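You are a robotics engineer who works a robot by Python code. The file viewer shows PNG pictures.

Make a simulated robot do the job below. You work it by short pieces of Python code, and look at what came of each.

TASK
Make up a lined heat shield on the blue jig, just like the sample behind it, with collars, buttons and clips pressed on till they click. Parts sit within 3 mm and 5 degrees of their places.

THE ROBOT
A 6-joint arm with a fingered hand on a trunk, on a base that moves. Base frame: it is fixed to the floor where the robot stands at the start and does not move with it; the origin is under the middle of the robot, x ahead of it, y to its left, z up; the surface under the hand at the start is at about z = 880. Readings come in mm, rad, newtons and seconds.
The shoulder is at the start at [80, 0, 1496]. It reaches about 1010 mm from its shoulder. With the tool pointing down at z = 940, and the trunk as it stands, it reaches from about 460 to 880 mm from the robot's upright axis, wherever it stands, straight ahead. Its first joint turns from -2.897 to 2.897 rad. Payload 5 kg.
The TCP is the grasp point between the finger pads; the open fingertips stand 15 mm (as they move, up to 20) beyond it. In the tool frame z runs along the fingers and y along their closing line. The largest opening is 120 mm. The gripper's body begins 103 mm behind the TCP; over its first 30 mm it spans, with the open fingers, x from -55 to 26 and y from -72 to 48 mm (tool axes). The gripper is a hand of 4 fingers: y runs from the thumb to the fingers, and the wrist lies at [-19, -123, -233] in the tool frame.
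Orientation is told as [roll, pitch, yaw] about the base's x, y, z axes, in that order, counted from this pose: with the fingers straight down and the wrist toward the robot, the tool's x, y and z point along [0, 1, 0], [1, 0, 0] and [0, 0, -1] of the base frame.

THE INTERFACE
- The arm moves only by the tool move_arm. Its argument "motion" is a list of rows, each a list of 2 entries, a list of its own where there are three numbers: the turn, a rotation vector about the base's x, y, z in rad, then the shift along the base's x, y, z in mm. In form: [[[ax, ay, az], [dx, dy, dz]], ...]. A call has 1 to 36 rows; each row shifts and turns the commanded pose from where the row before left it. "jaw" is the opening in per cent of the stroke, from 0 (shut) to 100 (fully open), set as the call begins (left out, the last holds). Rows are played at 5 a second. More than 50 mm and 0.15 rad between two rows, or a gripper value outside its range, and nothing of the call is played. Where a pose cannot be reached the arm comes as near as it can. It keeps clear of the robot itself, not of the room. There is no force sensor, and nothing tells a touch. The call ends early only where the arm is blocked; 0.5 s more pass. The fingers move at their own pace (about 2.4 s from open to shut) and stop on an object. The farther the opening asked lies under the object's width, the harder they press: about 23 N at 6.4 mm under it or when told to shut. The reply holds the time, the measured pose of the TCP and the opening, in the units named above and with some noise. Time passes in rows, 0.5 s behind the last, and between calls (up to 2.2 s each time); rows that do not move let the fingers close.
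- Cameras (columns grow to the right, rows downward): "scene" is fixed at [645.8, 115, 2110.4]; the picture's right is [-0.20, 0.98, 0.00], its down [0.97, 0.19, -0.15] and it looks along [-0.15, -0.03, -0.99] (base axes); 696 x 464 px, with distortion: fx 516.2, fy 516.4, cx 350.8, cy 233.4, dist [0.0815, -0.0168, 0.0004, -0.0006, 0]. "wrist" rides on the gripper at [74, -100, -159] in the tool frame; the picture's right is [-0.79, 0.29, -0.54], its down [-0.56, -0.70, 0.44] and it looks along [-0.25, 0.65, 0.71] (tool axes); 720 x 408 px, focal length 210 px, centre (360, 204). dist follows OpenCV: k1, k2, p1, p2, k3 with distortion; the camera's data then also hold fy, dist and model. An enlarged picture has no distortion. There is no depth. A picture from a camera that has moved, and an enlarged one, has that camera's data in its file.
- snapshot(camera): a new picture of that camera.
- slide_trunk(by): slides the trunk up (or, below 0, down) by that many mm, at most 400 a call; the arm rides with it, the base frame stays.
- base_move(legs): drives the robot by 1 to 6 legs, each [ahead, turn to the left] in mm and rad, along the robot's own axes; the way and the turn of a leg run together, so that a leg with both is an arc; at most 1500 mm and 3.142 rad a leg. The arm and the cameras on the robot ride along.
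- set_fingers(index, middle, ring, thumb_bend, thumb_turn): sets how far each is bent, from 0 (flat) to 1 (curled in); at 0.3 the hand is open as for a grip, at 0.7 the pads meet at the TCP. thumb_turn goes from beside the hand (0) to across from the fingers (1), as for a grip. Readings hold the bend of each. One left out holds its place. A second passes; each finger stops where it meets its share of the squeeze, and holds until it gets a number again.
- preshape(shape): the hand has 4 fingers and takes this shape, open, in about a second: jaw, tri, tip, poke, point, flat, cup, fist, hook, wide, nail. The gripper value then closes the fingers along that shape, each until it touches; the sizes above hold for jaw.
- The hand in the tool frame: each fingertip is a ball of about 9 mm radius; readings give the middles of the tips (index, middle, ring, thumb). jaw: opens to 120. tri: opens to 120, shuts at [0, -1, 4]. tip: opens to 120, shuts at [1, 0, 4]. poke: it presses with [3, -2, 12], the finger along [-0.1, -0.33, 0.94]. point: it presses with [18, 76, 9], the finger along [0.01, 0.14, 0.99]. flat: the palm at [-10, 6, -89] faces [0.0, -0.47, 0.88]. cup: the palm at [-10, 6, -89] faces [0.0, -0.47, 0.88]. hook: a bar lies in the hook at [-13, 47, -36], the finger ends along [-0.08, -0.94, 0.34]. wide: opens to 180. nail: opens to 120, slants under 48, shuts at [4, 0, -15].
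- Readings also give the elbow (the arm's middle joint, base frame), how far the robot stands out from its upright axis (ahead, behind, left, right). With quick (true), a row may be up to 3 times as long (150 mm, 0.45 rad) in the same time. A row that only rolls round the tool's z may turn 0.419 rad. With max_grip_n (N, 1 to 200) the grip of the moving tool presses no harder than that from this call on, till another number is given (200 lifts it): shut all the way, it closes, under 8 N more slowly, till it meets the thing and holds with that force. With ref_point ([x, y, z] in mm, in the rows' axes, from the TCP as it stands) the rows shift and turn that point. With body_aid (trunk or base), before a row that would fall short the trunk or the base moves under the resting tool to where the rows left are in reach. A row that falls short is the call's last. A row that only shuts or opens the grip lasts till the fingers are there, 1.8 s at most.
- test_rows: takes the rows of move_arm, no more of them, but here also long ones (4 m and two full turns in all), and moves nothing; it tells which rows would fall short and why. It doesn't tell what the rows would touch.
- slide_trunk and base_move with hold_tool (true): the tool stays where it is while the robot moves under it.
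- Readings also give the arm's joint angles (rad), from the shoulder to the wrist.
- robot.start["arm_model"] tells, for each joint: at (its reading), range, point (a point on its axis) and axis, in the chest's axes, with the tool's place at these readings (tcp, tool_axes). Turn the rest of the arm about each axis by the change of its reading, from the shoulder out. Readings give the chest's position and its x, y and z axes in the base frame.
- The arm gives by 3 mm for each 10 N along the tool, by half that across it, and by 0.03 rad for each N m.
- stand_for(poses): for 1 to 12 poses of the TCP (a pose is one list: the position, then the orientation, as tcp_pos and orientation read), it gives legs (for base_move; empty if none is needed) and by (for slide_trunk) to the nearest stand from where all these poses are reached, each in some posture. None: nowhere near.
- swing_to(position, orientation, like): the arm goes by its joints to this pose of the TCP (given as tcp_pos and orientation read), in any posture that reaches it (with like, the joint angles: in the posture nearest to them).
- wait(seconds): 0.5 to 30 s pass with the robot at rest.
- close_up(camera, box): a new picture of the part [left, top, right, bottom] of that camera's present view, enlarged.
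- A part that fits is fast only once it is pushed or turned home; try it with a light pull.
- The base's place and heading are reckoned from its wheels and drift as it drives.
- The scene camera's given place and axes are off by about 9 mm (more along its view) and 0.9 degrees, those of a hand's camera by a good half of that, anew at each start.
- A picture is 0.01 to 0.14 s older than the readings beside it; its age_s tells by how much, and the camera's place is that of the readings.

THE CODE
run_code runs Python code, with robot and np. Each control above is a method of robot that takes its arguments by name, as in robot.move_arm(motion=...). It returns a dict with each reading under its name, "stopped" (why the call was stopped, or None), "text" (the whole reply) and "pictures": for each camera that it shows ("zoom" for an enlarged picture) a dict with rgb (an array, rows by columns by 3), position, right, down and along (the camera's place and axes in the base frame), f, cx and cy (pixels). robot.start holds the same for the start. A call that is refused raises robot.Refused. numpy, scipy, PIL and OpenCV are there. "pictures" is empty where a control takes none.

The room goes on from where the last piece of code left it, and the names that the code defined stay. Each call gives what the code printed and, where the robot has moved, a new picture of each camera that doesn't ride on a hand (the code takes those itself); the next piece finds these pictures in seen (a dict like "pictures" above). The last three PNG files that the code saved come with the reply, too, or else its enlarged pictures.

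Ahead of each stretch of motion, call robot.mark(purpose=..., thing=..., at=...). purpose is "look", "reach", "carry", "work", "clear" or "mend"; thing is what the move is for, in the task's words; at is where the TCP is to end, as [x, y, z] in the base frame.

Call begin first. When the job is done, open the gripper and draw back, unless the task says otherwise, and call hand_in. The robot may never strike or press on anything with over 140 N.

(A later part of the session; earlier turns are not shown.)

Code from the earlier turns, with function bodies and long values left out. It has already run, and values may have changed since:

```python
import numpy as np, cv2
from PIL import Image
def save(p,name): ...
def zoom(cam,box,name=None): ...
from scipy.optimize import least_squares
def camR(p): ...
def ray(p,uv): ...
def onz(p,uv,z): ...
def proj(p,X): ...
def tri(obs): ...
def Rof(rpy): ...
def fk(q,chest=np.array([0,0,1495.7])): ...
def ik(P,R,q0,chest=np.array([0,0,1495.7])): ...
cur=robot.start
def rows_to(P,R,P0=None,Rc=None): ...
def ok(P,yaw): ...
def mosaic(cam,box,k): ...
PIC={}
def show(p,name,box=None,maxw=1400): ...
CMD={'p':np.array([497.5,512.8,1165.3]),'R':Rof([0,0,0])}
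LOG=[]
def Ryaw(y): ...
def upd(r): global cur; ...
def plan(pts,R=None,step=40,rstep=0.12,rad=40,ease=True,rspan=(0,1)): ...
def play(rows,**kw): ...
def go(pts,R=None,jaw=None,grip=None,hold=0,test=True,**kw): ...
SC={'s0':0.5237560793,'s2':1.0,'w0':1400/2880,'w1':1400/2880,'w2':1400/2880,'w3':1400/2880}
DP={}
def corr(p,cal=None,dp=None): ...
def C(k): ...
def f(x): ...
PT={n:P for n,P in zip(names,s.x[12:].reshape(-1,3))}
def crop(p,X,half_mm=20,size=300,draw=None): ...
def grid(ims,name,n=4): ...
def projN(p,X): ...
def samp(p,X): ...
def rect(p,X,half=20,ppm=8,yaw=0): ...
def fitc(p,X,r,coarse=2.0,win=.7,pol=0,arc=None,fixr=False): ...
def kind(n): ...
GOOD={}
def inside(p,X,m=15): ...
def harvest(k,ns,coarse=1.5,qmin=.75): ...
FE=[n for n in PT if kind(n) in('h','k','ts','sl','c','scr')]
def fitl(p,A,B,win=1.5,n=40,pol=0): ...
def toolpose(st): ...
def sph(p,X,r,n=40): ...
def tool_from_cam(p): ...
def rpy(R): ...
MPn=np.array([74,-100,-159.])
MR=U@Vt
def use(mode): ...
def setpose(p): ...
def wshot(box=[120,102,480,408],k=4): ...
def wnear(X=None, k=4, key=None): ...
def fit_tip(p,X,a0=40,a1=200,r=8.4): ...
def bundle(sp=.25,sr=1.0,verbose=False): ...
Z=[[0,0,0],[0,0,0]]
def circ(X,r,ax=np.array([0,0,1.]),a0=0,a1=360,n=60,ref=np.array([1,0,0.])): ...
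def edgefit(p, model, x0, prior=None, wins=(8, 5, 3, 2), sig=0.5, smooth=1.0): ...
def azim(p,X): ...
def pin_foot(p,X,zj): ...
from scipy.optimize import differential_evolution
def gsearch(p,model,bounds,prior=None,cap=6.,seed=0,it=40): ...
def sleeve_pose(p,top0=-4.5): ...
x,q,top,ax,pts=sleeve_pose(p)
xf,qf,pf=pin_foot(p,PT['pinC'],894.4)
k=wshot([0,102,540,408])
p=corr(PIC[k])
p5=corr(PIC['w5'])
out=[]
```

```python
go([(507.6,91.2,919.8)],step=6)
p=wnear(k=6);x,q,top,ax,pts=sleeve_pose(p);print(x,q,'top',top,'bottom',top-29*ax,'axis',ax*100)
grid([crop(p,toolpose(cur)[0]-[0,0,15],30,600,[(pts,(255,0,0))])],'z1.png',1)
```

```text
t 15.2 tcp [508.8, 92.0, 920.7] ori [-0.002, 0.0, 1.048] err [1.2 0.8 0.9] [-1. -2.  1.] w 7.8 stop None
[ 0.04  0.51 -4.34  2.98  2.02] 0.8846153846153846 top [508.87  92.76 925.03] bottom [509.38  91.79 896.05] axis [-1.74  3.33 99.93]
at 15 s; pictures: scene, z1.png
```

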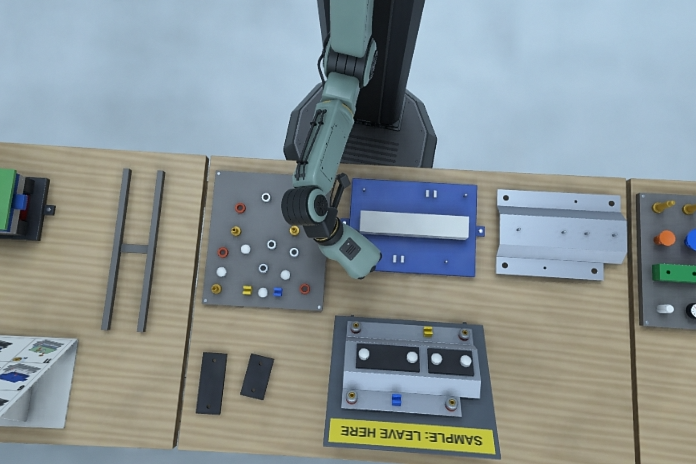

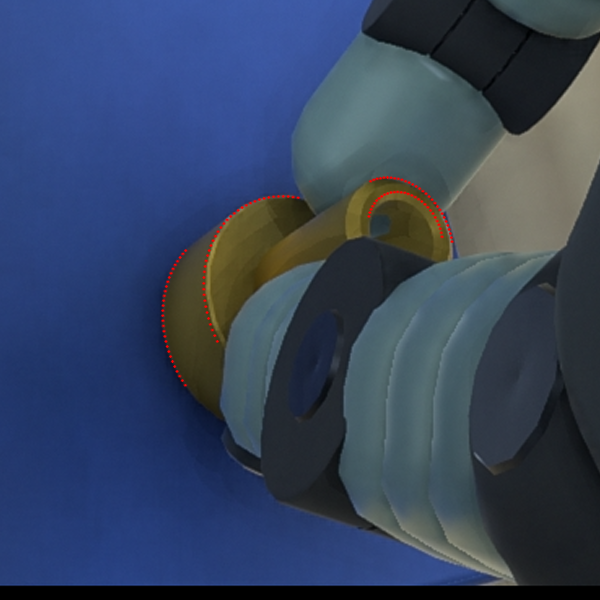

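```python
def release_go(pts,R,jaw,thing,next_thing,up=20,**kw):
    robot.mark(purpose='clear',thing=thing,at=(CMD['p']+[0,0,up]).tolist())
    play([Z],jaw=jaw)
    robot.mark(purpose='reach',thing=next_thing,at=[float(v) for v in pts[-1]])
    return go(pts,R,**kw)
def toolx(yaw): return Ryaw(yaw)[:,0]
P=PT['sl2']-.6*toolx(60)-[.3,.6,0]
release_go([(507.6,91.2,962),(P[0],P[1],962),(P[0],P[1],919.5)],Ryaw(60),25,'brass sleeve','brass sleeve',rad=22,step=35)
t,R=toolpose(cur);print('in tool',R.T@(PT['sl2']-t))
k=wshot([0,102,540,408]);ims=harvest(k,[n for n in FE if n!='sl3'],coarse=2.5)
p=corr(PIC[k])
for (n,kk),uv in GOOD.items():
    if kk==k: print(n,onz(p,uv,PT[n][2])-PT[n])
print(PIC[k]['given']['position']-PIC[k]['position'])
sC=mosaic('scene',[340,225,450,290],6);sc=corr(sC)
o=fitc(sc,[*PT['pinC'][:2],924],4.1,pol=-1);print(o['X'],o['r'],o['q'])
grid([crop(p,t,35,500,[([PT['sl2']],(0,255,0))]),crop(sc,o['X'],25,500,[(o['E'],(255,0,0))]),crop(p,o['X']-[0,0,15],30,500)],'z1.png',3)
```

```text
t 16.9 tcp [507.9, 93.4, 919.7] ori [-0.002, 0.0, 1.048] err [ 0.3  2.2 -0.1] [-1. -2.  1.] w 30.5 stop None
t 19.4 tcp [477.1, -71.8, 918.5] ori [0.0, 0.0, 1.048] err [-0.18  0.44 -1.  ] [0. 0. 1.] w 30.2 stop None
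in tool [ 0.27  0.38 -3.29]
scrL [-0.16 -0.86  0.  ]
tsNR [ 0.03 -0.98  0.  ]
c4 [ 0.04 -0.71  0.  ]
c1 [ 0.05 -0.79  0.  ]
[-0.25  0.79  0.3 ]
[508.8   92.34 924.  ] 4.159394248487992 1.0
at 19 s; pictures: scene, z1.png
```

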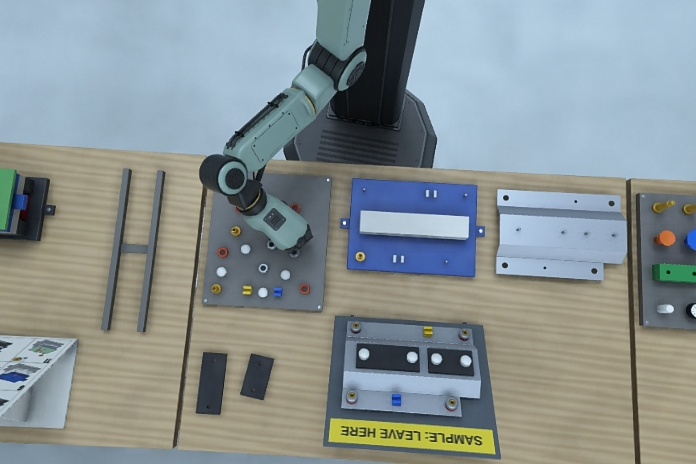

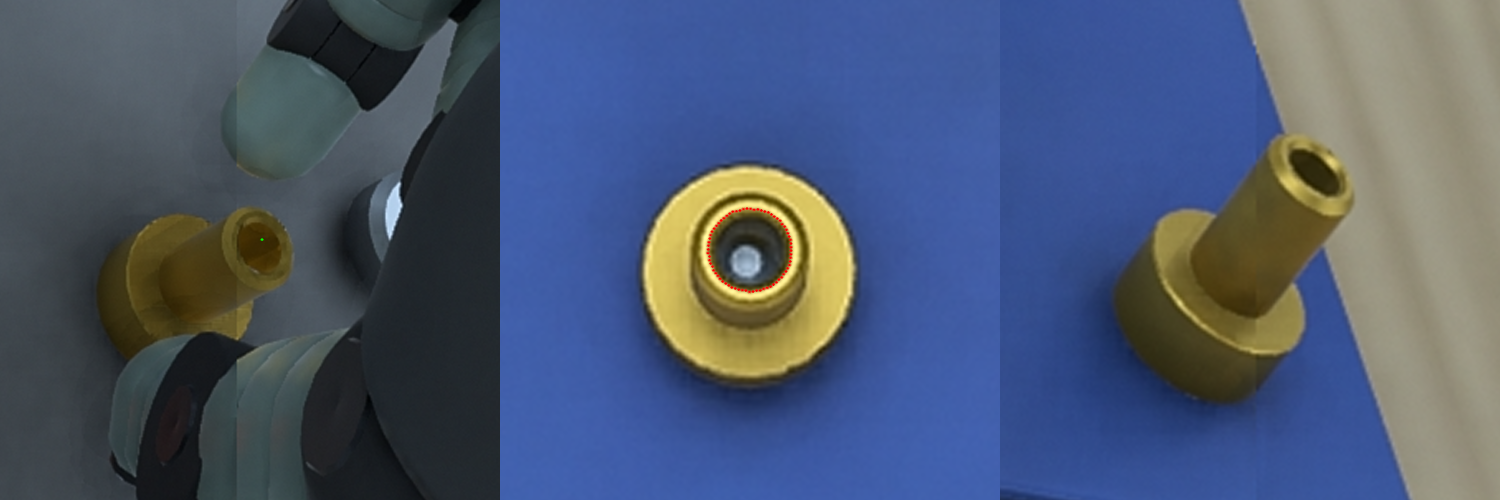

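```python
def reloc(k,prior=(.8,.8,.8,1.5,1.5,1.5)):
    ob=[(PT[n],uv) for (n,kk),uv in GOOD.items() if kk==k]
    lite={a:b for a,b in PIC[k].items() if a not in('rgb','state')}
    t,R=toolpose(PIC[k]['state'])
    def f(x):
        c=corr(lite,dp=x);return np.concatenate([x/prior]+[(projN(c,P)-uv)/(.6*c['f']/841) for P,uv in ob])
    s=least_squares(f,np.zeros(6),loss='soft_l1',f_scale=2);DP[k]=s.x;print('reloc',k,len(ob),s.x,np.abs(s.fun[6:]).max() if ob else None)
    return C(k)
p=reloc(k)
ow=fitc(p,o['X'],4.1,pol=-1);print(ow['r'],ow['q'],tri([(p,ow['uv']),(sc,o['uv'])]))
X=tri([(p,ow['uv']),(sc,o['uv'])])[0];a=azim(p,X)
m=lambda x:[circ(X-[0,0,x[0]],10.9,a0=a-80,a1=a+80)]
print(edgefit(p,m,[29])[:2])
GR=toolpose(cur)[0][2]
robot.mark(purpose='carry',thing='brass sleeve',at=[*PT['pinD'][:2].tolist(),921.])
play([Z],jaw=0,max_grip_n=12)
top0=toolpose(cur)[0][2]-921.8;print(top0)
P=PT['pinD']-[.8,1.2,0];c=CMD['p']
go([(c[0],c[1],975),(P[0],P[1],975),(P[0],P[1],943)],rad=30,step=45)
for i in range(6):
    q=robot.close_up(camera='wrist',box=[300,220,420,288])['pictures']['zoom'];t,R=toolpose(cur)
    Rq=camR(q).T@MR.T
    print(q['position']-Rq@MPn-t,rpy(Rq)*1000,q['age_s'])
save(q,'z1.png')
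```

```text
reloc w7 4 [ 0.01  0.75  0.1   0.48  0.36 -0.61] 0.40954074767564447
4.115914782368591 0.638888888888889 (array([508.78,  92.33, 923.7 ]), [0.013016004935519961, 0.013016004935673741])
(array([28.66]), 1.0)
t 21.1 tcp [477.5, -71.5, 918.0] ori [-0.002, 0.0, 1.048] err [ 0.22  0.74 -1.5 ] [-1. -2.  1.] w 9.0 stop None
-3.7999999999999545
t 24.0 tcp [480.3, 290.6, 944.8] ori [0.0, 0.002, 1.048] err [-1.54  1.97  1.8 ] [-2.  1.  1.] w 0.1 stop None
[ 0.89 -0.96 -0.49] [  -0.53    1.34 1048.7 ] 0.05
[ 1.03 -0.96 -0.65] [  -0.72    1.16 1048.65] 0.033
[ 0.91 -1.06 -0.67] [  -0.68    1.21 1048.67] 0.041
[ 1.01 -1.08 -0.68] [  -0.69    1.32 1048.6 ] 0.035
[ 1.01 -1.06 -0.66] [  -0.71    1.25 1048.67] 0.032
[ 1.03 -1.06 -0.66] [  -0.74    1.23 1048.65] 0.026
at 26 s; pictures: scene, z1.png
```

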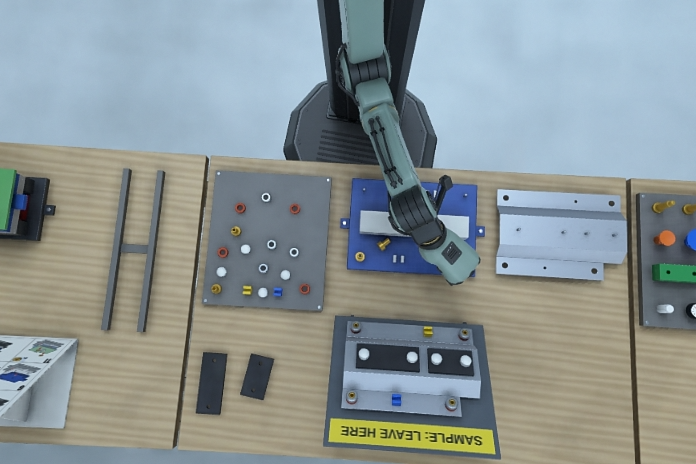

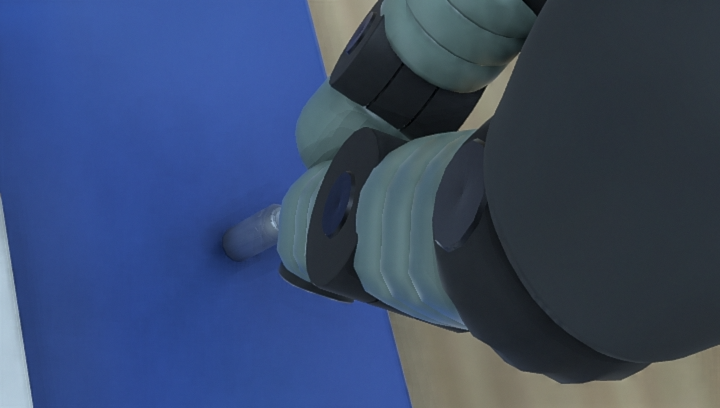

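```python
print(cur['fingertips'],cur['bend'])
print(LOG[-2][0]['fingertips'],LOG[-2][0]['bend'])
sD=mosaic('scene',[340,205,450,280],6);sc=corr(sD)
k=wshot([0,102,540,408]);harvest(k,[n for n in FE if n not in('sl3','sl2')],coarse=2.5);p=reloc(k)
show(sD,'z1.png');show(PIC[k],'z2.png')
```

```text
[[3.4, 4.6, 5.2], [-10.8, -3.8, -58.1], [-33.0, -9.2, -67.9], [-1.1, -9.6, 3.8]] [0.68, 0.94, 0.96, 0.7, 1.0]
[[2.3, 11.1, 4.5], [-11.8, -3.4, -62.2], [-32.7, -7.9, -70.0], [-1.4, -12.9, 1.8]] [0.68, 0.96, 0.98, 0.67, 1.0]
reloc w8 4 [ 0.55 -0.38 -1.18 -0.45 -0.71 -0.  ] 0.4057478558321274
at 32 s; pictures: z1.png, z2.png
```

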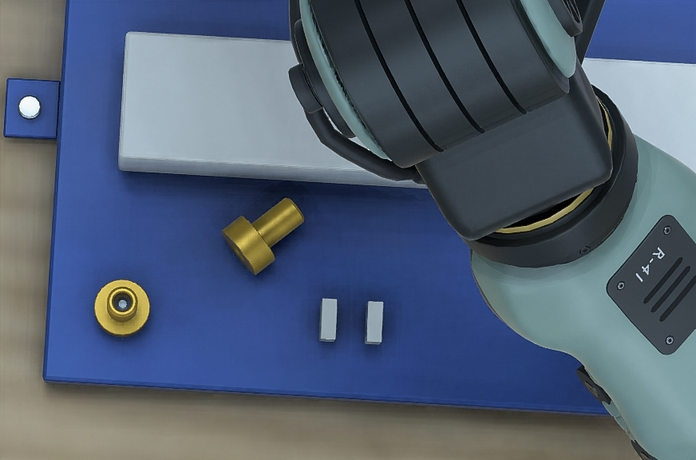

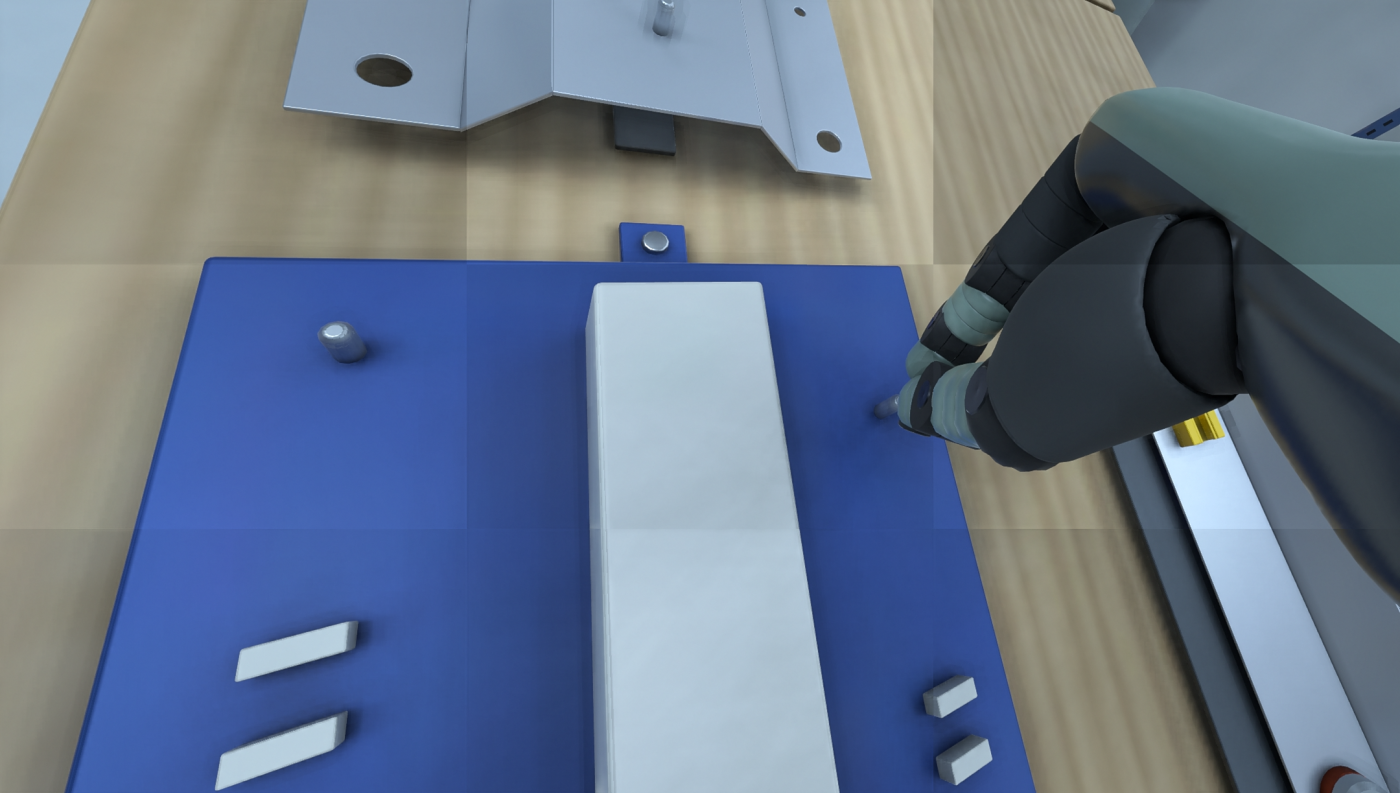

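```python
sD=mosaic('scene',[340,205,450,280],6);sc=corr(sD)
im=rect(sc,[470,160,905],70,7)
im=im.clip(0,255).astype(np.uint8).copy()
for v in range(400,541,10):
    y=int((v-400)*7);cv2.line(im,(0,y),(12,y),(255,255,0),1);cv2.putText(im,str(v),(14,y+4),0,.4,(255,255,0))
for v in range(90,231,10):
    x=int((v-90)*7);cv2.line(im,(x,0),(x,12),(255,255,0),1);cv2.putText(im,str(v),(x-10,24),0,.4,(255,255,0))
Image.fromarray(im).save('z1.png')
s=SC['s0'];sw=1400/2880
print('block FL top',tri([(C('s0'),np.array((559,260))/s),(C('w2'),np.array((641,653))/sw),(C('w3'),np.array((661,365))/sw)]))
print('block NL top',tri([(C('s0'),np.array((563,188))/s),(C('w2'),np.array((550,700))/sw),(C('w3'),np.array((591,346))/sw)]))
print('block FR top',tri([(C('s0'),np.array((899,273))/s),(C('w2'),np.array((547,281))/sw),(C('w3'),np.array((662,161))/sw)]))
print('block NR top',tri([(C('s0'),np.array((900,208))/s),(C('w2'),np.array((470,274))/sw),(C('w3'),np.array((617,138))/sw)]))
def on_toolx(p,uv,x):
    t,R=toolpose(p['state']);o,d=ray(p,uv);o=R.T@(o-t);d=R.T@d;return o+d*(x-o[0])/d[0]
p=corr(PIC['w3'])
for n,uv,x in [('thumb IP',(677,547),10),('thumb MCP',(728,541),12),('thumb base',(895,430),14),('index DIP',(714,411),10),('index PIP',(748,368),11)]:
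    print(n,on_toolx(p,np.array(uv)/sw,x))
print(PIC['w3']['state']['fingertips'])
show(PIC['w3'],'z2.png',[1300,520,2000,1280])
```

```text
block FL top (array([456.49,  81.37, 927.38]), [2.6269700352619956, 1.9386803575292013, 2.125209738327181])
block NL top (array([405.74,  74.03, 928.55]), [0.3715165363797716, 0.5171706171573426, 0.2877254415395854])
block FR top (array([421.97, 326.78, 930.86]), [0.37051528721799387, 0.8442731358804381, 0.7587399981773539])
block NR top (array([374.07, 320.56, 928.7 ]), [0.4127294191059429, 0.4552525908565511, 0.8107529464031862])
thumb IP [ 10.   -42.02 -18.32]
thumb MCP [ 12.   -48.44 -56.19]
thumb base [  14.    -36.41 -113.82]
index DIP [10.   34.53 -6.18]
index PIP [ 11.    48.66 -30.84]
[[-0.3, 30.9, 5.4], [-12.7, -4.2, -55.9], [-33.7, -8.7, -65.0], [0.0, -30.2, 4.1]]
at 34 s; pictures: z1.png, z2.png
```

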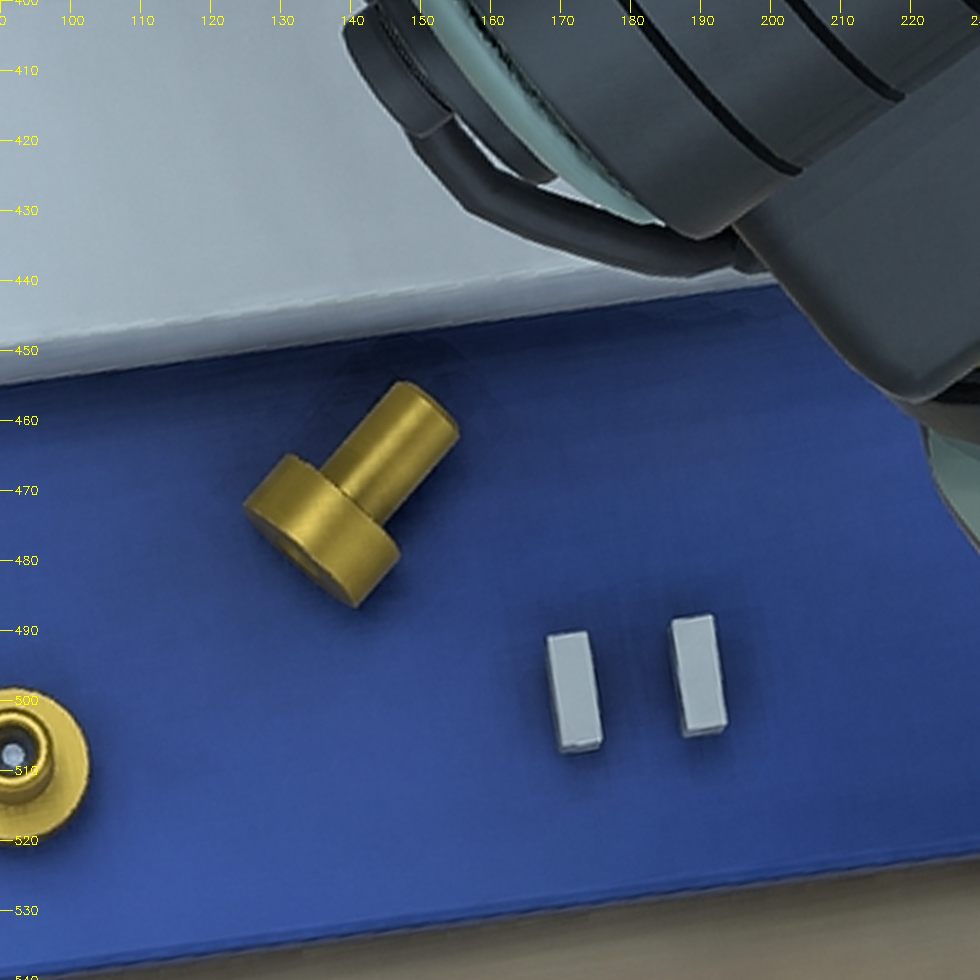

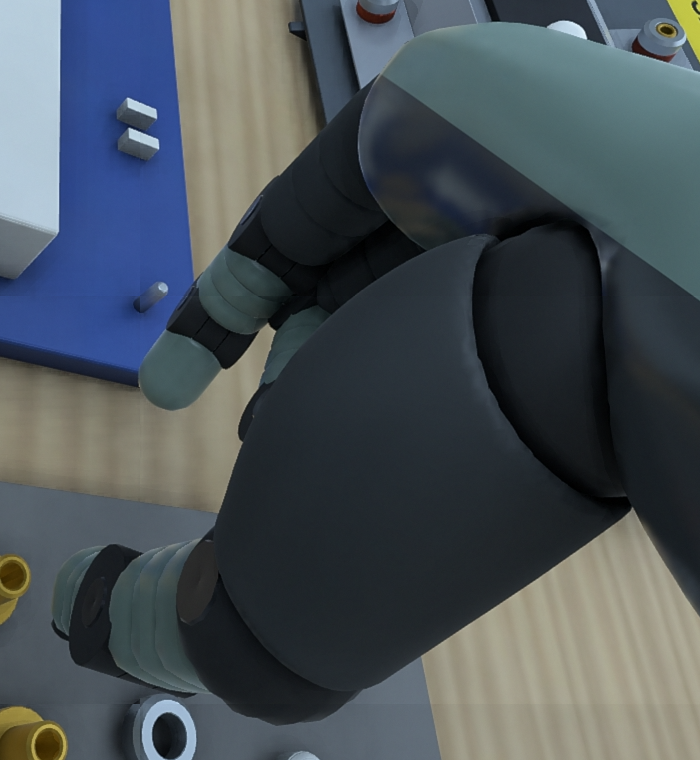

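```python
ZJ=894.8
def lying(x):
    u=np.array([np.cos(x[2]),np.sin(x[2]),0]);B=np.array([x[0],x[1],ZJ+10.9]);v=np.array([-u[1],u[0],0]);up=np.array([0,0,1.])
    L=lambda a,b,r:np.array([B+u*s+v*r for s in np.linspace(a,b,12)])
    return [circ(B+.3*u,10.8,u,-70,70,25,up),circ(B+9.3*u,10.8,u,-70,70,25,up),circ(B+28.6*u,5.5,u,-60,60,12,up),L(1,8.5,10.9),L(1,8.5,-10.9),L(12,27,5.85),L(12,27,-5.85)]
x,q,E=edgefit(sc,lying,[479.2,132.8,np.radians(138)],wins=(1,.7,.5),sig=.15,smooth=1);print(x,np.degrees(x[2]),q)
LY=x.copy()
u=np.array([np.cos(x[2]),np.sin(x[2]),0]);PIV=np.array([x[0],x[1],ZJ])
def ball(s,h): return PIV-u*s+[0,0,h]
tipoff=np.array([0.8,24.0,4.8])
R=Ryaw(97);P=ball(-11.2,36)-R@tipoff;print(P)
robot.mark(purpose='mend',thing='fallen brass sleeve',at=P.tolist())
c=CMD['p']
go([(c[0],c[1],968),(P[0],P[1],968),P+[0,0,1]],R,jaw=25,rad=25,step=40,rspan=(0,.85))
print(cur['fingertips'])
k=wshot([0,102,540,408]);harvest(k,[n for n in FE if n not in('sl3','sl2')],coarse=2.5);p=reloc(k)
t,R=toolpose(cur);print(PIC[k]['given']['position']-PIC[k]['position'])
grid([crop(sc,PIV+u*12+[0,0,10],25,600,[(np.vstack(lying(LY)),(255,0,0))]),crop(p,PIV+u*10+[0,0,15],35,600,[(np.vstack(lying(LY)),(255,0,0))])],'z1.png',2)
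```

```text
[479.7  132.64   2.42] 138.6474248948451 0.8363636363636363
[475.01 116.31 935.6 ]
t 36.2 tcp [475.0, 116.8, 937.8] ori [0.002, 0.002, 1.693] err [-0.01  0.49  1.2 ] [-2.  2.  0.] w 29.3 stop None
[[0.7, 22.9, 4.8], [-11.2, -3.7, -56.1], [-33.1, -9.2, -66.1], [-0.3, -25.0, 3.2]]
reloc w9 2 [ 0.69  0.27 -0.73  0.2  -0.58 -0.3 ] 0.11877109347930552
[ 1.28 -0.58 -0.55]
at 36 s; pictures: scene, z1.png
```

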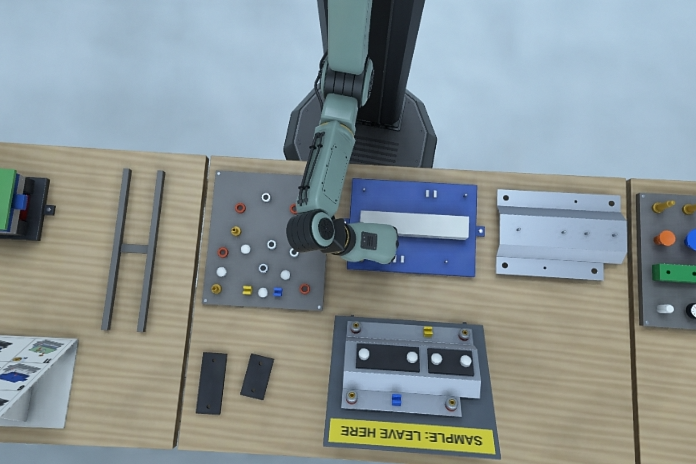

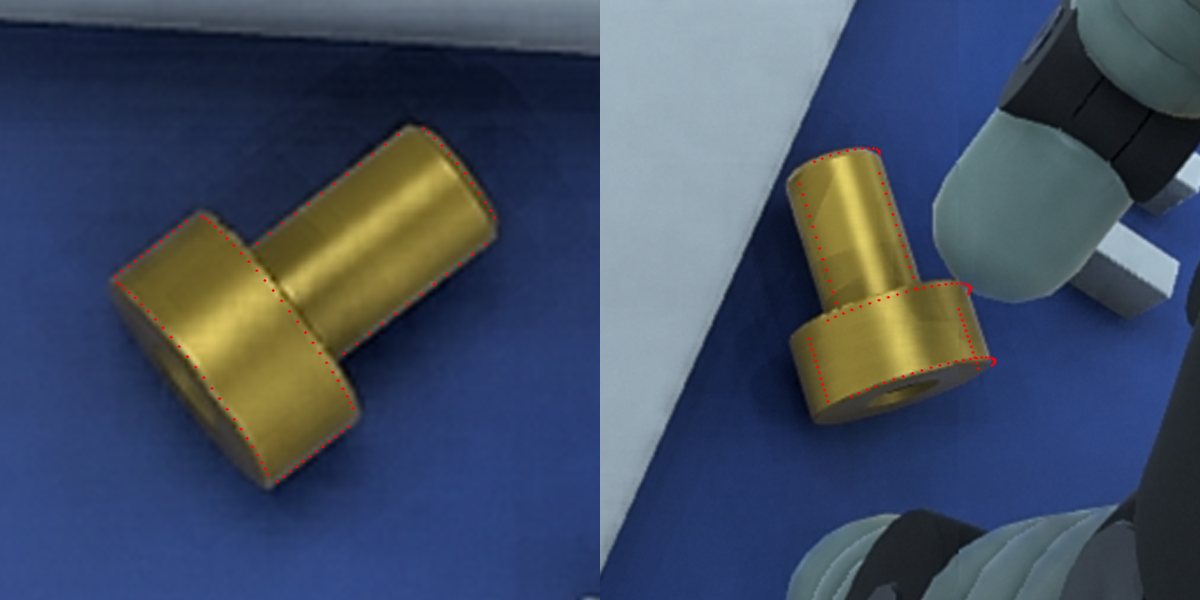

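```python
tipoff=np.array([0.7,22.9,4.8])
def tcp_for(s,h): return ball(s,h)-Ryaw(97)@tipoff
P=tcp_for(-11.2,28.7);print(P)
go([P+[-.5,-.4,.8]],step=4)
def livepose():
    # tool pose at rest: mean of the last reading and the camera's given place
    q=robot.close_up(camera='wrist',box=[300,220,420,288])['pictures']['zoom'];t,R=toolpose(cur)
    Rq=camR(q).T@MR.T;return q['position']-Rq@MPn
k=wshot([0,102,540,408]);harvest(k,[n for n in FE if n not in('sl3','sl2')],coarse=2.5);p=reloc(k)
print(cur['fingertips'],livepose())
grid([crop(p,PIV+u*10+[0,0,15],35,600,[(np.vstack(lying(LY)),(255,0,0))])],'z1.png',1)
```

```text
[474.78 117.39 928.3 ]
t 36.9 tcp [474.6, 118.7, 929.1] ori [0.004, 0.003, 1.693] err [0.32 1.71 0.  ] [-3.  4.  0.] w 29.3 stop None
reloc w10 2 [-0.31 -0.7  -0.11 -0.45  0.22  0.09] 0.0970716895494661
[[0.7, 22.9, 4.8], [-11.2, -3.7, -56.1], [-33.1, -9.2, -66.1], [-0.3, -25.0, 3.2]] [474.66 117.65 929.04]
at 37 s; pictures: scene, z1.png
```

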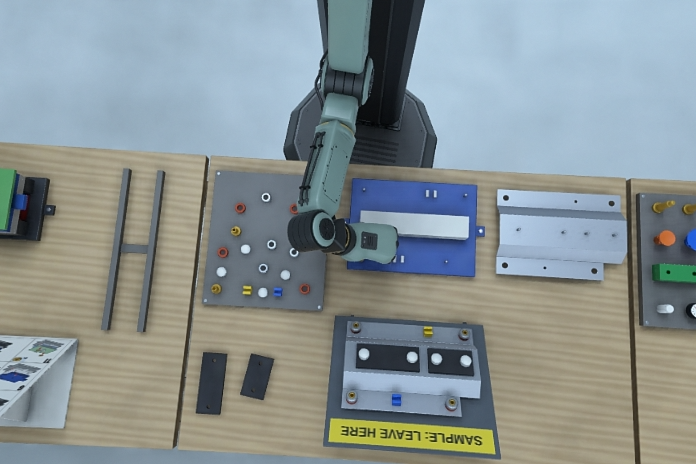

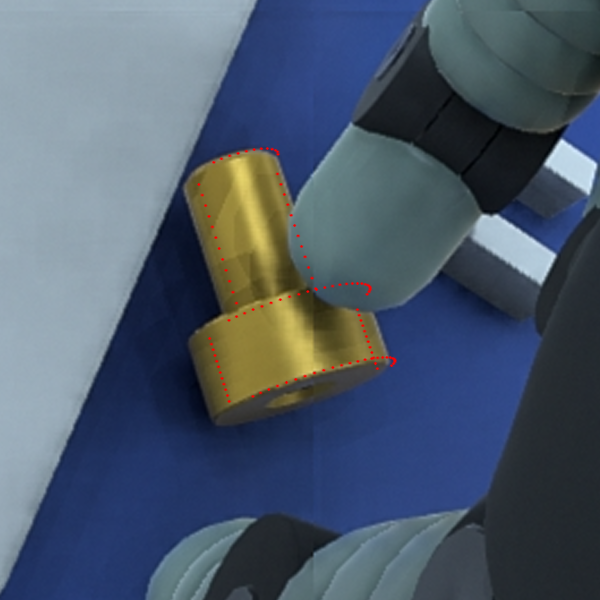

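```python
off=np.array([-.3,-.6,-.5])
pts=[tcp_for(-11.2,28.5)+off]+[tcp_for(23.5*np.sin(a)-1.9,23.5*np.cos(a)+7.0)+off for a in np.radians([-17,-10,-3,4,11,18,24])]
prev=CMD['p'];rows=[]
for q in pts: rows.append([[0,0,0],(q-prev).tolist()]);prev=q
play(rows)
p=wnear(PIV+[0,0,15]);print(cur['fingertips'])
grid([crop(p,PIV+[0,0,15],35,600)],'z1.png',1)
```

```text
t 39.0 tcp [488.4, 106.5, 928.9] ori [0.0, -0.002, 1.693] err [-0.24  2.17  1.33] [2. 0. 0.] w 31.1 stop None
[[0.5, 23.8, 5.4], [-11.2, -3.7, -56.1], [-33.1, -9.2, -66.1], [-0.3, -25.0, 3.2]]
at 39 s; pictures: scene, z1.png
```

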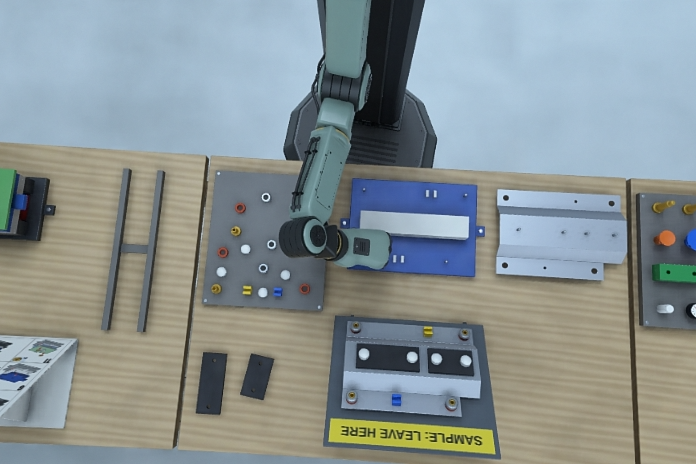

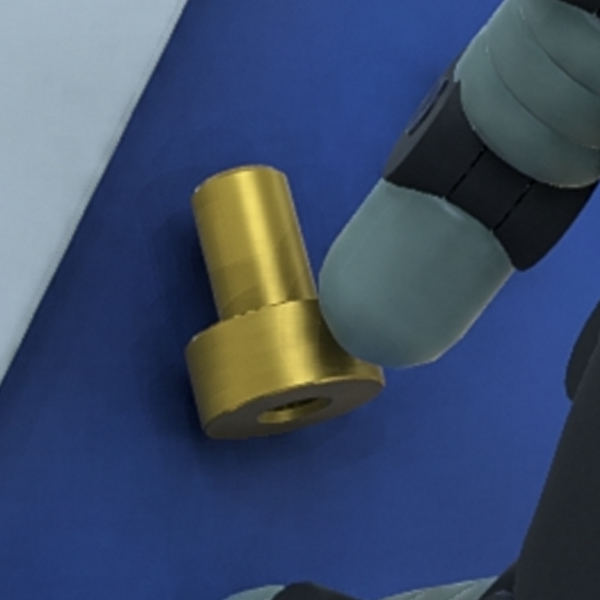

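```python
def lying2(x,cam):
    u=np.array([np.cos(x[2])*np.cos(x[3]),np.sin(x[2])*np.cos(x[3]),np.sin(x[3])])
    zc=ZJ+10.9*np.cos(x[3])+max(0,-9.5*np.sin(x[3]))
    B=np.array([x[0],x[1],zc]);d=cam['position']-B;v=np.cross(u,d);v/=np.linalg.norm(v)
    L=lambda a,b,r:np.array([B+u*s+v*r for s in np.linspace(a,b,12)])
    return B,u,[circ(B+.1*u,10.7,u,0,360,50,d),circ(B+9.6*u,10.8,u,-70,70,25,d),circ(B+28.6*u,5.5,u,-70,70,12,d),L(1,8.5,10.9),L(1,8.5,-10.9),L(12,27,5.85),L(12,27,-5.85)]
k=wshot([0,102,540,408]);harvest(k,[n for n in FE if n not in('sl3','sl2')],coarse=2.5);p=reloc(k)
m=lambda x:lying2(x,p)[2]
x,s_=gsearch(p,m,[(472,495),(115,140),(2.1,2.8),(-.3,.4)],it=60);x,q,E=edgefit(p,m,x,wins=(3,2));print(x,np.degrees(x[2:]),q)
t,R=toolpose(cur);print('ball',t+R@cur['fingertips'][0])
grid([crop(p,PIV+[0,0,15],35,600,[(np.vstack(m(x)),(255,0,0))])],'z1.png',1)
```

```text
reloc w11 2 [ 0.37 -1.21  0.47 -0.69 -0.13  0.1 ] 0.1589577761221032
[487.23 121.86   2.34  -0.  ] [133.8   -0.21] 0.8740740740740741
ball [485.   130.07 923.55]
at 39 s; pictures: z1.png
```

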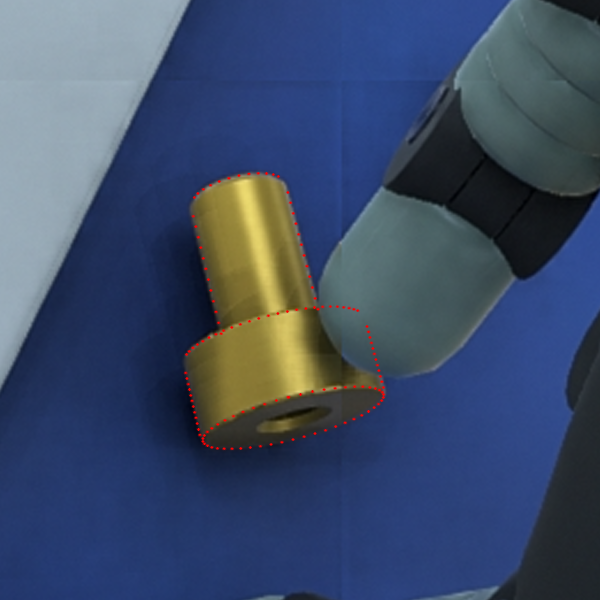

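```python
LY=x.copy();u=np.array([np.cos(x[2]),np.sin(x[2]),0]);PIV=np.array([x[0],x[1],ZJ])
P=tcp_for(-2.5,28.4)+[0,-.8,0];print(P,CMD['p'])
c=CMD['p'].copy()
play([[[0,0,0],[0,0,4.5]],[[0,0,0],[P[0]-c[0],P[1]-c[1],0]],Z,[[0,0,0],[0,0,P[2]-c[2]-4.5]]])
def state_lying(x0):
    global p,k
    k=wshot([180,102,540,408]);harvest(k,[n for n in FE if n not in('sl3','sl2')],coarse=2.5);p=reloc(k)
    m=lambda x:lying2(x,p)[2]
    x,s_=gsearch(p,m,[(x0[0]-8,x0[0]+14),(x0[1]-14,x0[1]+8),(x0[2]-.3,x0[2]+.3),(-.2,1.0)],it=60);x,q,E=edgefit(p,m,x,wins=(3,2));print(x,np.degrees(x[2:]),q)
    t,R=toolpose(cur);d=DP[k];b=t+R@cur['fingertips'][0];b=b+d[:3]+np.cross(d[3:]/1000,b-p['position'])
    B,uu,_=lying2(x,p);v=np.cross([0,0,1],uu);v/=np.linalg.norm(v)
    print('ball',b,'a',(b-B)@uu,'lat',(b-B)@v,'rad',(b-B)@np.cross(uu,v),cur['fingertips'][0])
    grid([crop(p,PIV+[0,0,15],35,600,[(np.vstack(m(x)),(255,0,0))])],'z1.png',1)
    return x
x=state_lying(LY)
```

```text
[488.98 100.22 928.  ] [488.64 104.33 927.57]
t 40.0 tcp [488.4, 101.7, 931.0] ori [0.002, 0.003, 1.694] err [-0.58  1.48  3.  ] [-3.  2.  1.] w 31.0 stop None
reloc w12 1 [ 0.38 -0.43 -0.08 -0.3  -0.26 -0.07] 0.10363162870248743
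[487.66 122.36   2.34  -0.02] [133.96  -0.88] 0.8740740740740741
ball [485.4  124.76 925.42] a 3.000995609056012 lat -0.03580522959488905 rad 19.623908172809568 [0.5, 23.8, 5.4]
at 40 s; pictures: scene, z1.png
```

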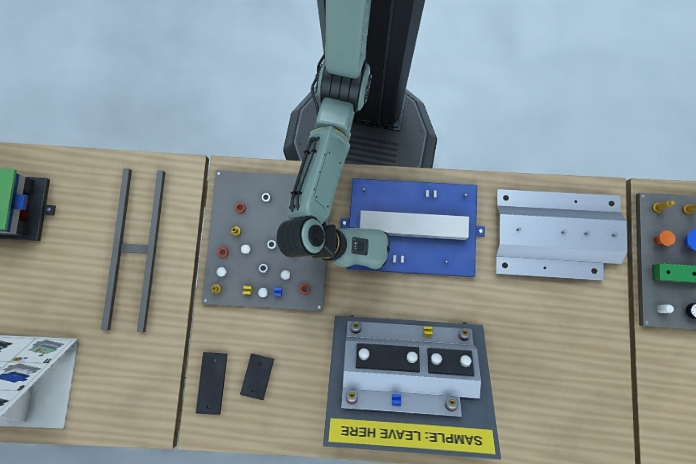

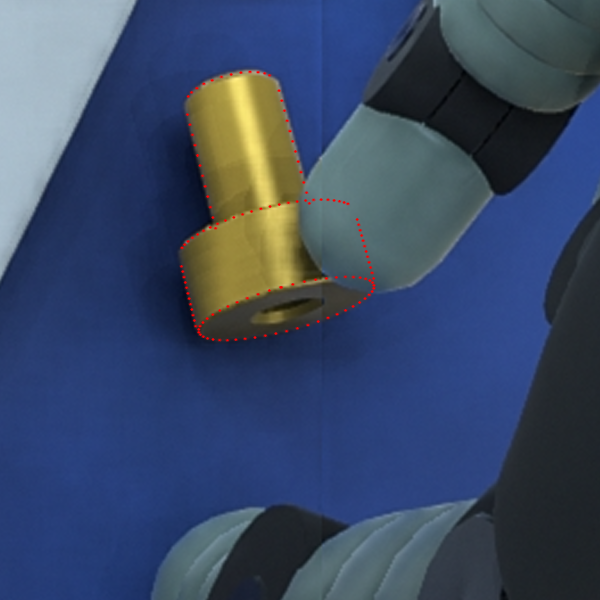

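```python
d=-u
play([[[0,0,0],[0,0,-1.2]]]+[[[0,0,0],(d*2).tolist()]]*4)
x=state_lying(x)
```

```text
t 41.4 tcp [496.2, 96.0, 930.7] ori [0.0, -0.006, 1.694] err [1.68 1.55 3.9 ] [6. 1. 1.] w 27.0 stop None
reloc w13 1 [-0.72 -0.09 -0.02 -0.07  0.46  0.12] 0.10630725398537304
[489.97 119.47   2.34   0.15] [133.86   8.35] 0.8
ball [491.21 118.29 926.48] a 1.3429002805088304 lat -0.07187137666390911 rad 20.926986399090598 [1.4, 22.7, 4.3]
at 42 s; pictures: scene, z1.png
```

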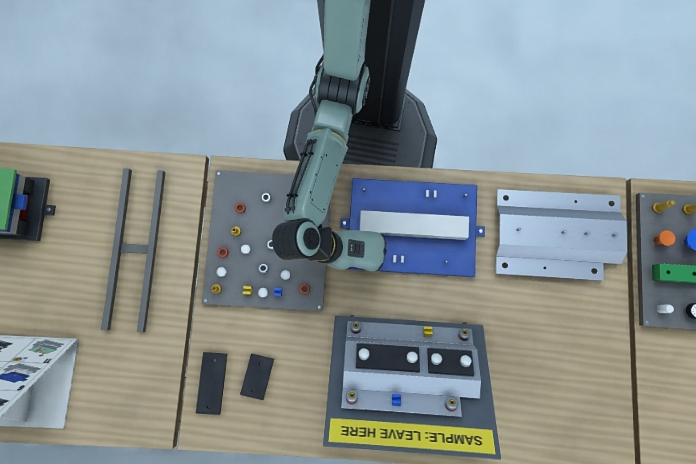

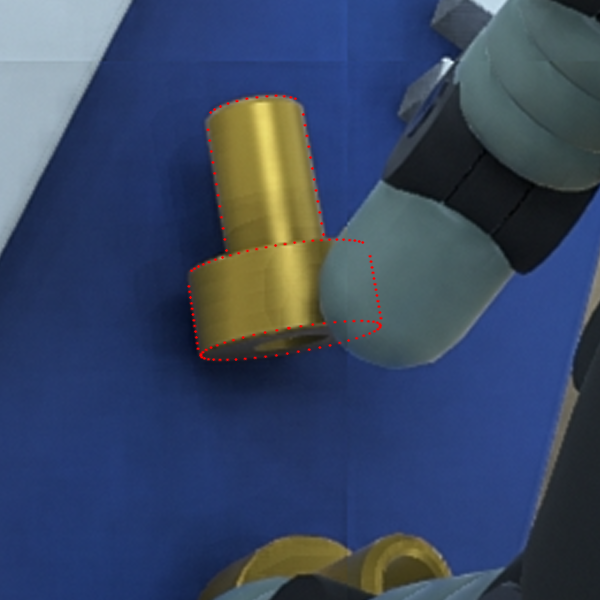

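```python
up=np.array([0,0,1.])
play([[[0,0,0],(d*a+up*b).tolist()] for a,b in [(2.5,0),(2.5,0),(2.5,-.3),(2.5,-.5),(2,0)]])
p=wnear(PIV+[0,0,15]);print(cur['fingertips'])
grid([crop(p,PIV+d*8+[0,0,15],35,600)],'z1.png',1)
```

```text
t 42.9 tcp [502.8, 86.2, 926.5] ori [0.004, 0.002, 1.694] err [-0.03  0.42  0.5 ] [-2.  4.  1.] w 29.1 stop None
[[1.0, 23.9, 5.2], [-11.2, -3.7, -56.1], [-33.1, -9.2, -66.1], [-0.3, -25.0, 3.2]]
at 43 s; pictures: scene, z1.png
```

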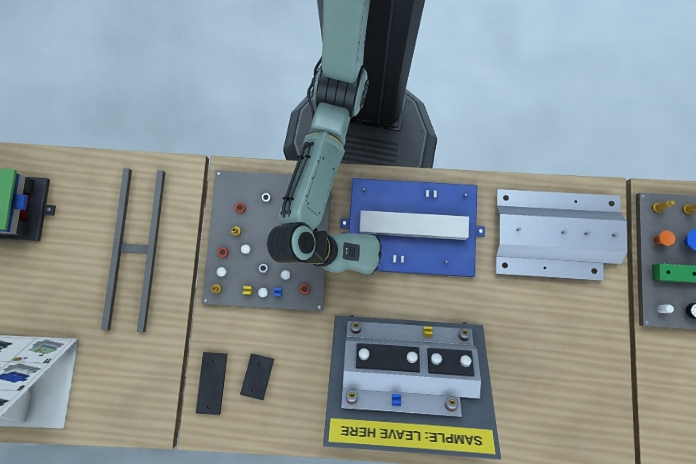

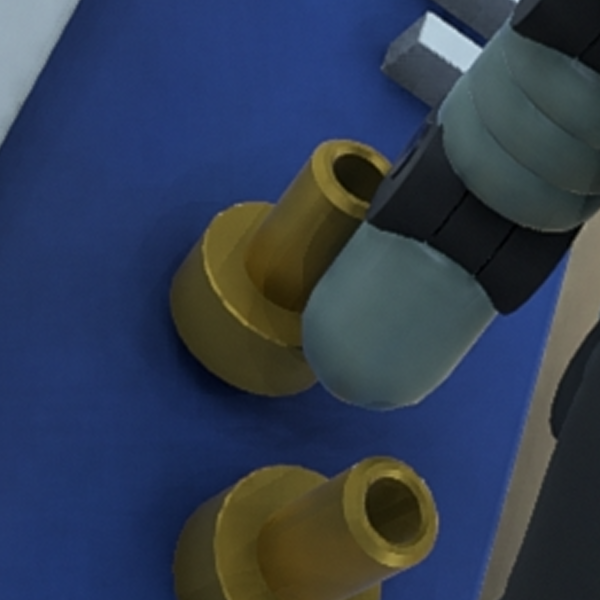

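```python
def fit_upright(p,X0,zb,rng=6,arcs=((-80,30),(-120,20))):
    a=azim(p,np.array([X0[0],X0[1],zb]))
    m=lambda x:[circ([x[0],x[1],zb+.1],10.9,a0=a+arcs[0][0],a1=a+arcs[0][1],n=30),circ([x[0],x[1],zb+9.3],10.9,a0=a+arcs[1][0],a1=a+arcs[1][1],n=30),circ([x[0],x[1],zb+28.9],4.1,n=30)]
    x,s_=gsearch(p,m,[(X0[0]-rng,X0[0]+rng),(X0[1]-rng,X0[1]+rng)],it=25);x,q,E=edgefit(p,m,x,wins=(3,2));return x,q,np.vstack(m(x))
x,q,pts=fit_upright(p,(491,123),ZJ,10);print(x,q)
c=CMD['p'].copy()
go([c+[1,-1,18],(x[0],x[1],946)],Ryaw(70),rad=10,step=14,rspan=(.35,1))
k=wshot([0,102,540,408]);harvest(k,[n for n in FE if n not in('sl3','sl2')],coarse=2.5);p=reloc(k)
x,q,pts=fit_upright(p,x,ZJ,8);print(x,q)
grid([crop(p,[x[0],x[1],910],45,600,[(pts,(255,0,0))])],'z1.png',1)
```

```text
[491.31 121.64] 0.5
t 45.2 tcp [491.7, 122.4, 945.1] ori [0.003, -0.002, 1.219] err [ 0.39  0.76 -0.9 ] [ 3.  2. -3.] w 29.2 stop None
reloc w14 2 [-0.19 -0.08  0.57 -0.13 -0.45 -0.19] 0.23275411130271095
[492.14 118.82] 0.9111111111111111
at 45 s; pictures: scene, z1.png
```

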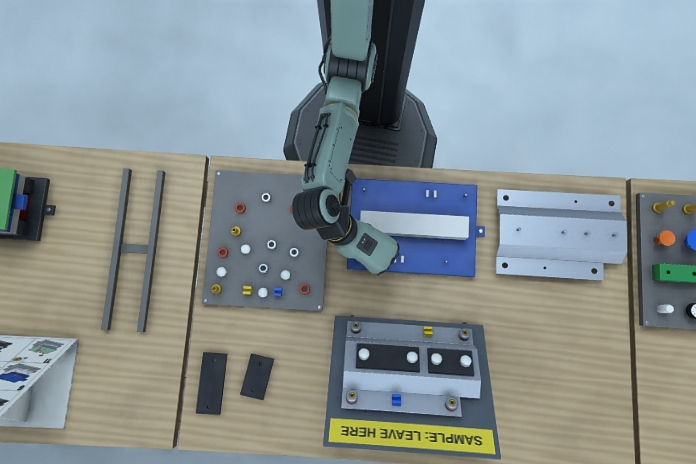

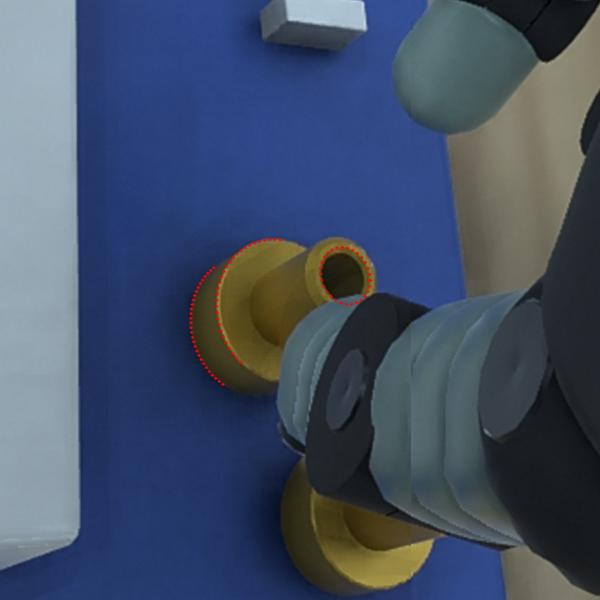

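```python
S=np.array([x[0],x[1],ZJ+28.9])
robot.mark(purpose='reach',thing='brass sleeve',at=[S[0],S[1],920.])
P=S-.5*toolx(70)-[.2,.6,0]
go([(P[0],P[1],921)],jaw=19,step=14)
def check_grip(S,fit=True,zb=None):
    global p,k
    k=wshot([180,102,540,408]);harvest(k,[n for n in FE if n not in GONE],coarse=2.5);p=reloc(k)
    t,R=toolpose(cur);d=DP[k];t=t+d[:3]+np.cross(d[3:]/1000,t-p['position'])
    ft=np.array(cur['fingertips']);print('part in tool',R.T@(S-t),'tips',ft[0],ft[3])
    return t,R
GONE={'sl3','sl2'}
t,R=check_grip(S)
x,q,pts=fit_upright(p,S,ZJ,3,arcs=((-80,0),(-120,-10)));print(x,q,R.T@(np.r_[x,S[2]]-t))
grid([crop(p,t,35,500,[(pts,(255,0,0))])],'z1.png',1)
```

```text
t 46.0 tcp [491.5, 118.4, 920.8] ori [0.002, -0.001, 1.219] err [-0.91  0.35 -0.2 ] [ 2.  2. -3.] w 24.3 stop None
reloc w15 2 [ 1.12  0.42 -0.17  0.29 -0.26  0.82] 0.18943219103960018
part in tool [ 0.4  -0.28 -3.02] tips [ 2.6 16.   3.8] [ -0.8 -19.9   3.2]
[492.06 118.87] 0.8111111111111111 [ 0.49 -0.25 -3.02]
at 46 s; pictures: scene, z1.png
```

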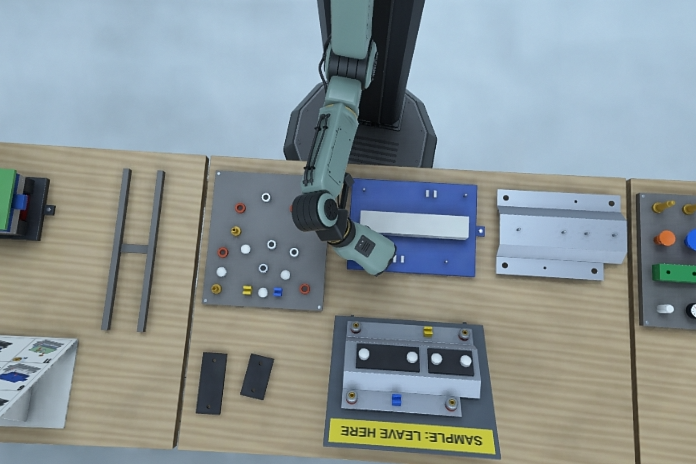

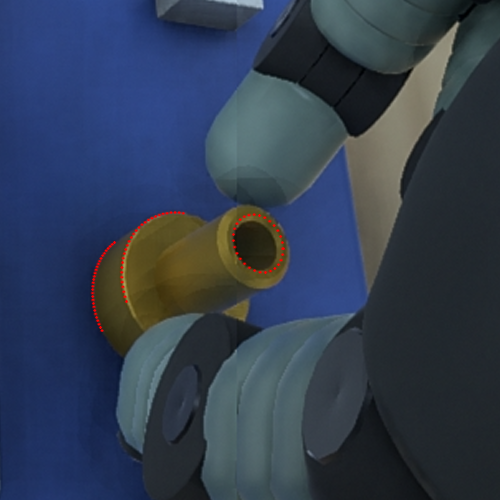

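```python
play([Z],jaw=0,max_grip_n=4.5);print(cur['fingertips'])
top0=t[2]-S[2]
p=wnear(k=6);x,q,top,ax,pts=sleeve_pose(p,top0);print(x,q,'axis',ax*100)
grid([crop(p,toolpose(cur)[0]-[0,0,15],30,500,[(pts,(255,0,0))])],'z1.png',1)
```

```text
t 47.5 tcp [492.9, 118.2, 919.9] ori [0.002, -0.001, 1.219] err [ 0.49  0.15 -1.1 ] [ 2.  2. -3.] w 9.4 stop None
[[2.3, 10.9, 5.0], [-11.2, -4.3, -61.8], [-33.2, -8.0, -71.1], [0.1, -14.7, 2.7]]
[-0.12 -1.03 -3.41 -1.05 -1.92] 0.8846153846153846 axis [ 0.47 -2.32 99.97]
at 47 s; pictures: scene, z1.png
```

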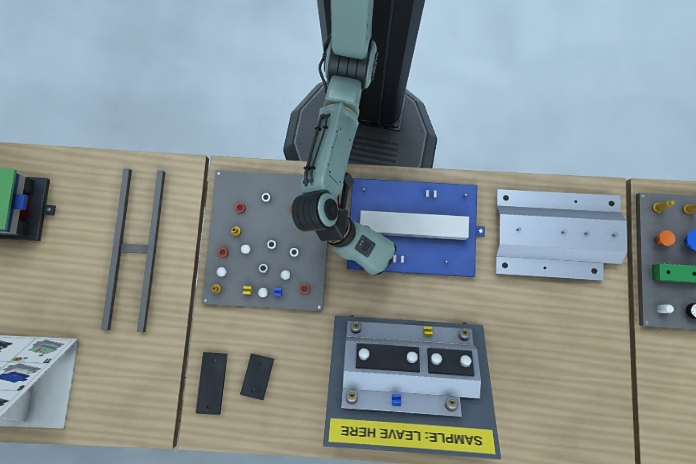

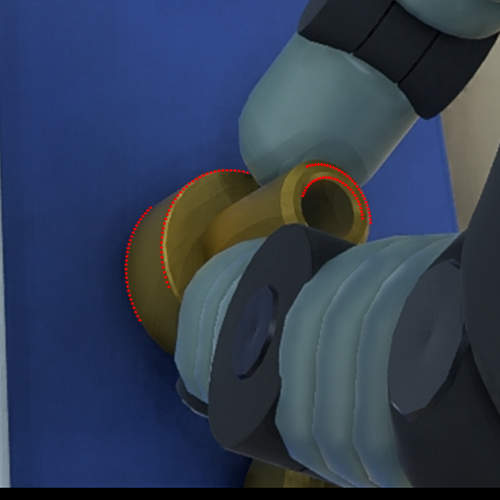

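```python
HELD=x.copy()
def to_pin(n,yaw,zc,step=30):
    robot.mark(purpose='carry',thing='brass sleeve',at=[*PT[n][:2].tolist(),920.])
    R=Ryaw(yaw);c=CMD['p'].copy()
    b=np.array([HELD[0]-HELD[3]*.21,HELD[1]-HELD[4]*.21,0]);P=PT[n]-R@b-[0,.8,0]
    zh=911.3+4+29+HELD[2]
    go([(c[0],c[1],zc),(P[0],P[1],zc),(P[0],P[1],zh)],R,rad=22,step=step,rspan=(.1,.85))
    return look_pin(n)
def look_pin(n):
    global p,k
    print(cur['fingertips'][0],cur['fingertips'][3])
    k=wshot([0,0,540,408]);harvest(k,[n for n in FE if n not in GONE],coarse=2.5);p=reloc(k)
    q6=wnear(k=6,key=k);x,q,top,ax,pts=sleeve_pose(q6,HELD[2]);B=top-29*ax
    print(x,q,'bottom',B,'axis',ax*100,'pin',PT[n],'move by',(PT[n]-B)[:2])
    F=np.r_[PT[n][:2],ZJ]
    grid([crop(q6,toolpose(cur)[0]-[0,0,20],30,600,[(pts,(255,0,0)),(circ(F,3.3,n=24),(0,255,0))])],'z1.png',1)
    return PT[n]-B,B
dv,B=to_pin('pinD',70,952)
```

```text
t 49.8 tcp [483.8, 292.6, 940.9] ori [0.002, 0.001, 1.219] err [0.85 3.01 0.01] [-0.  2. -3.] w 9.0 stop None
[2.3, 10.9, 5.0] [0.1, -14.7, 2.7]
reloc w16 4 [-0.49 -1.17 -0.05 -0.98  1.13  0.32] 0.4970621177674654
[ 0.28 -2.12 -2.69  0.17  0.72] 0.9384615384615385 bottom [482.73 290.53 914.59] axis [  0.31   0.76 100.  ] pin [482.64 289.83 911.3 ] move by [-0.09 -0.7 ]
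at 50 s; pictures: scene, z1.png
```

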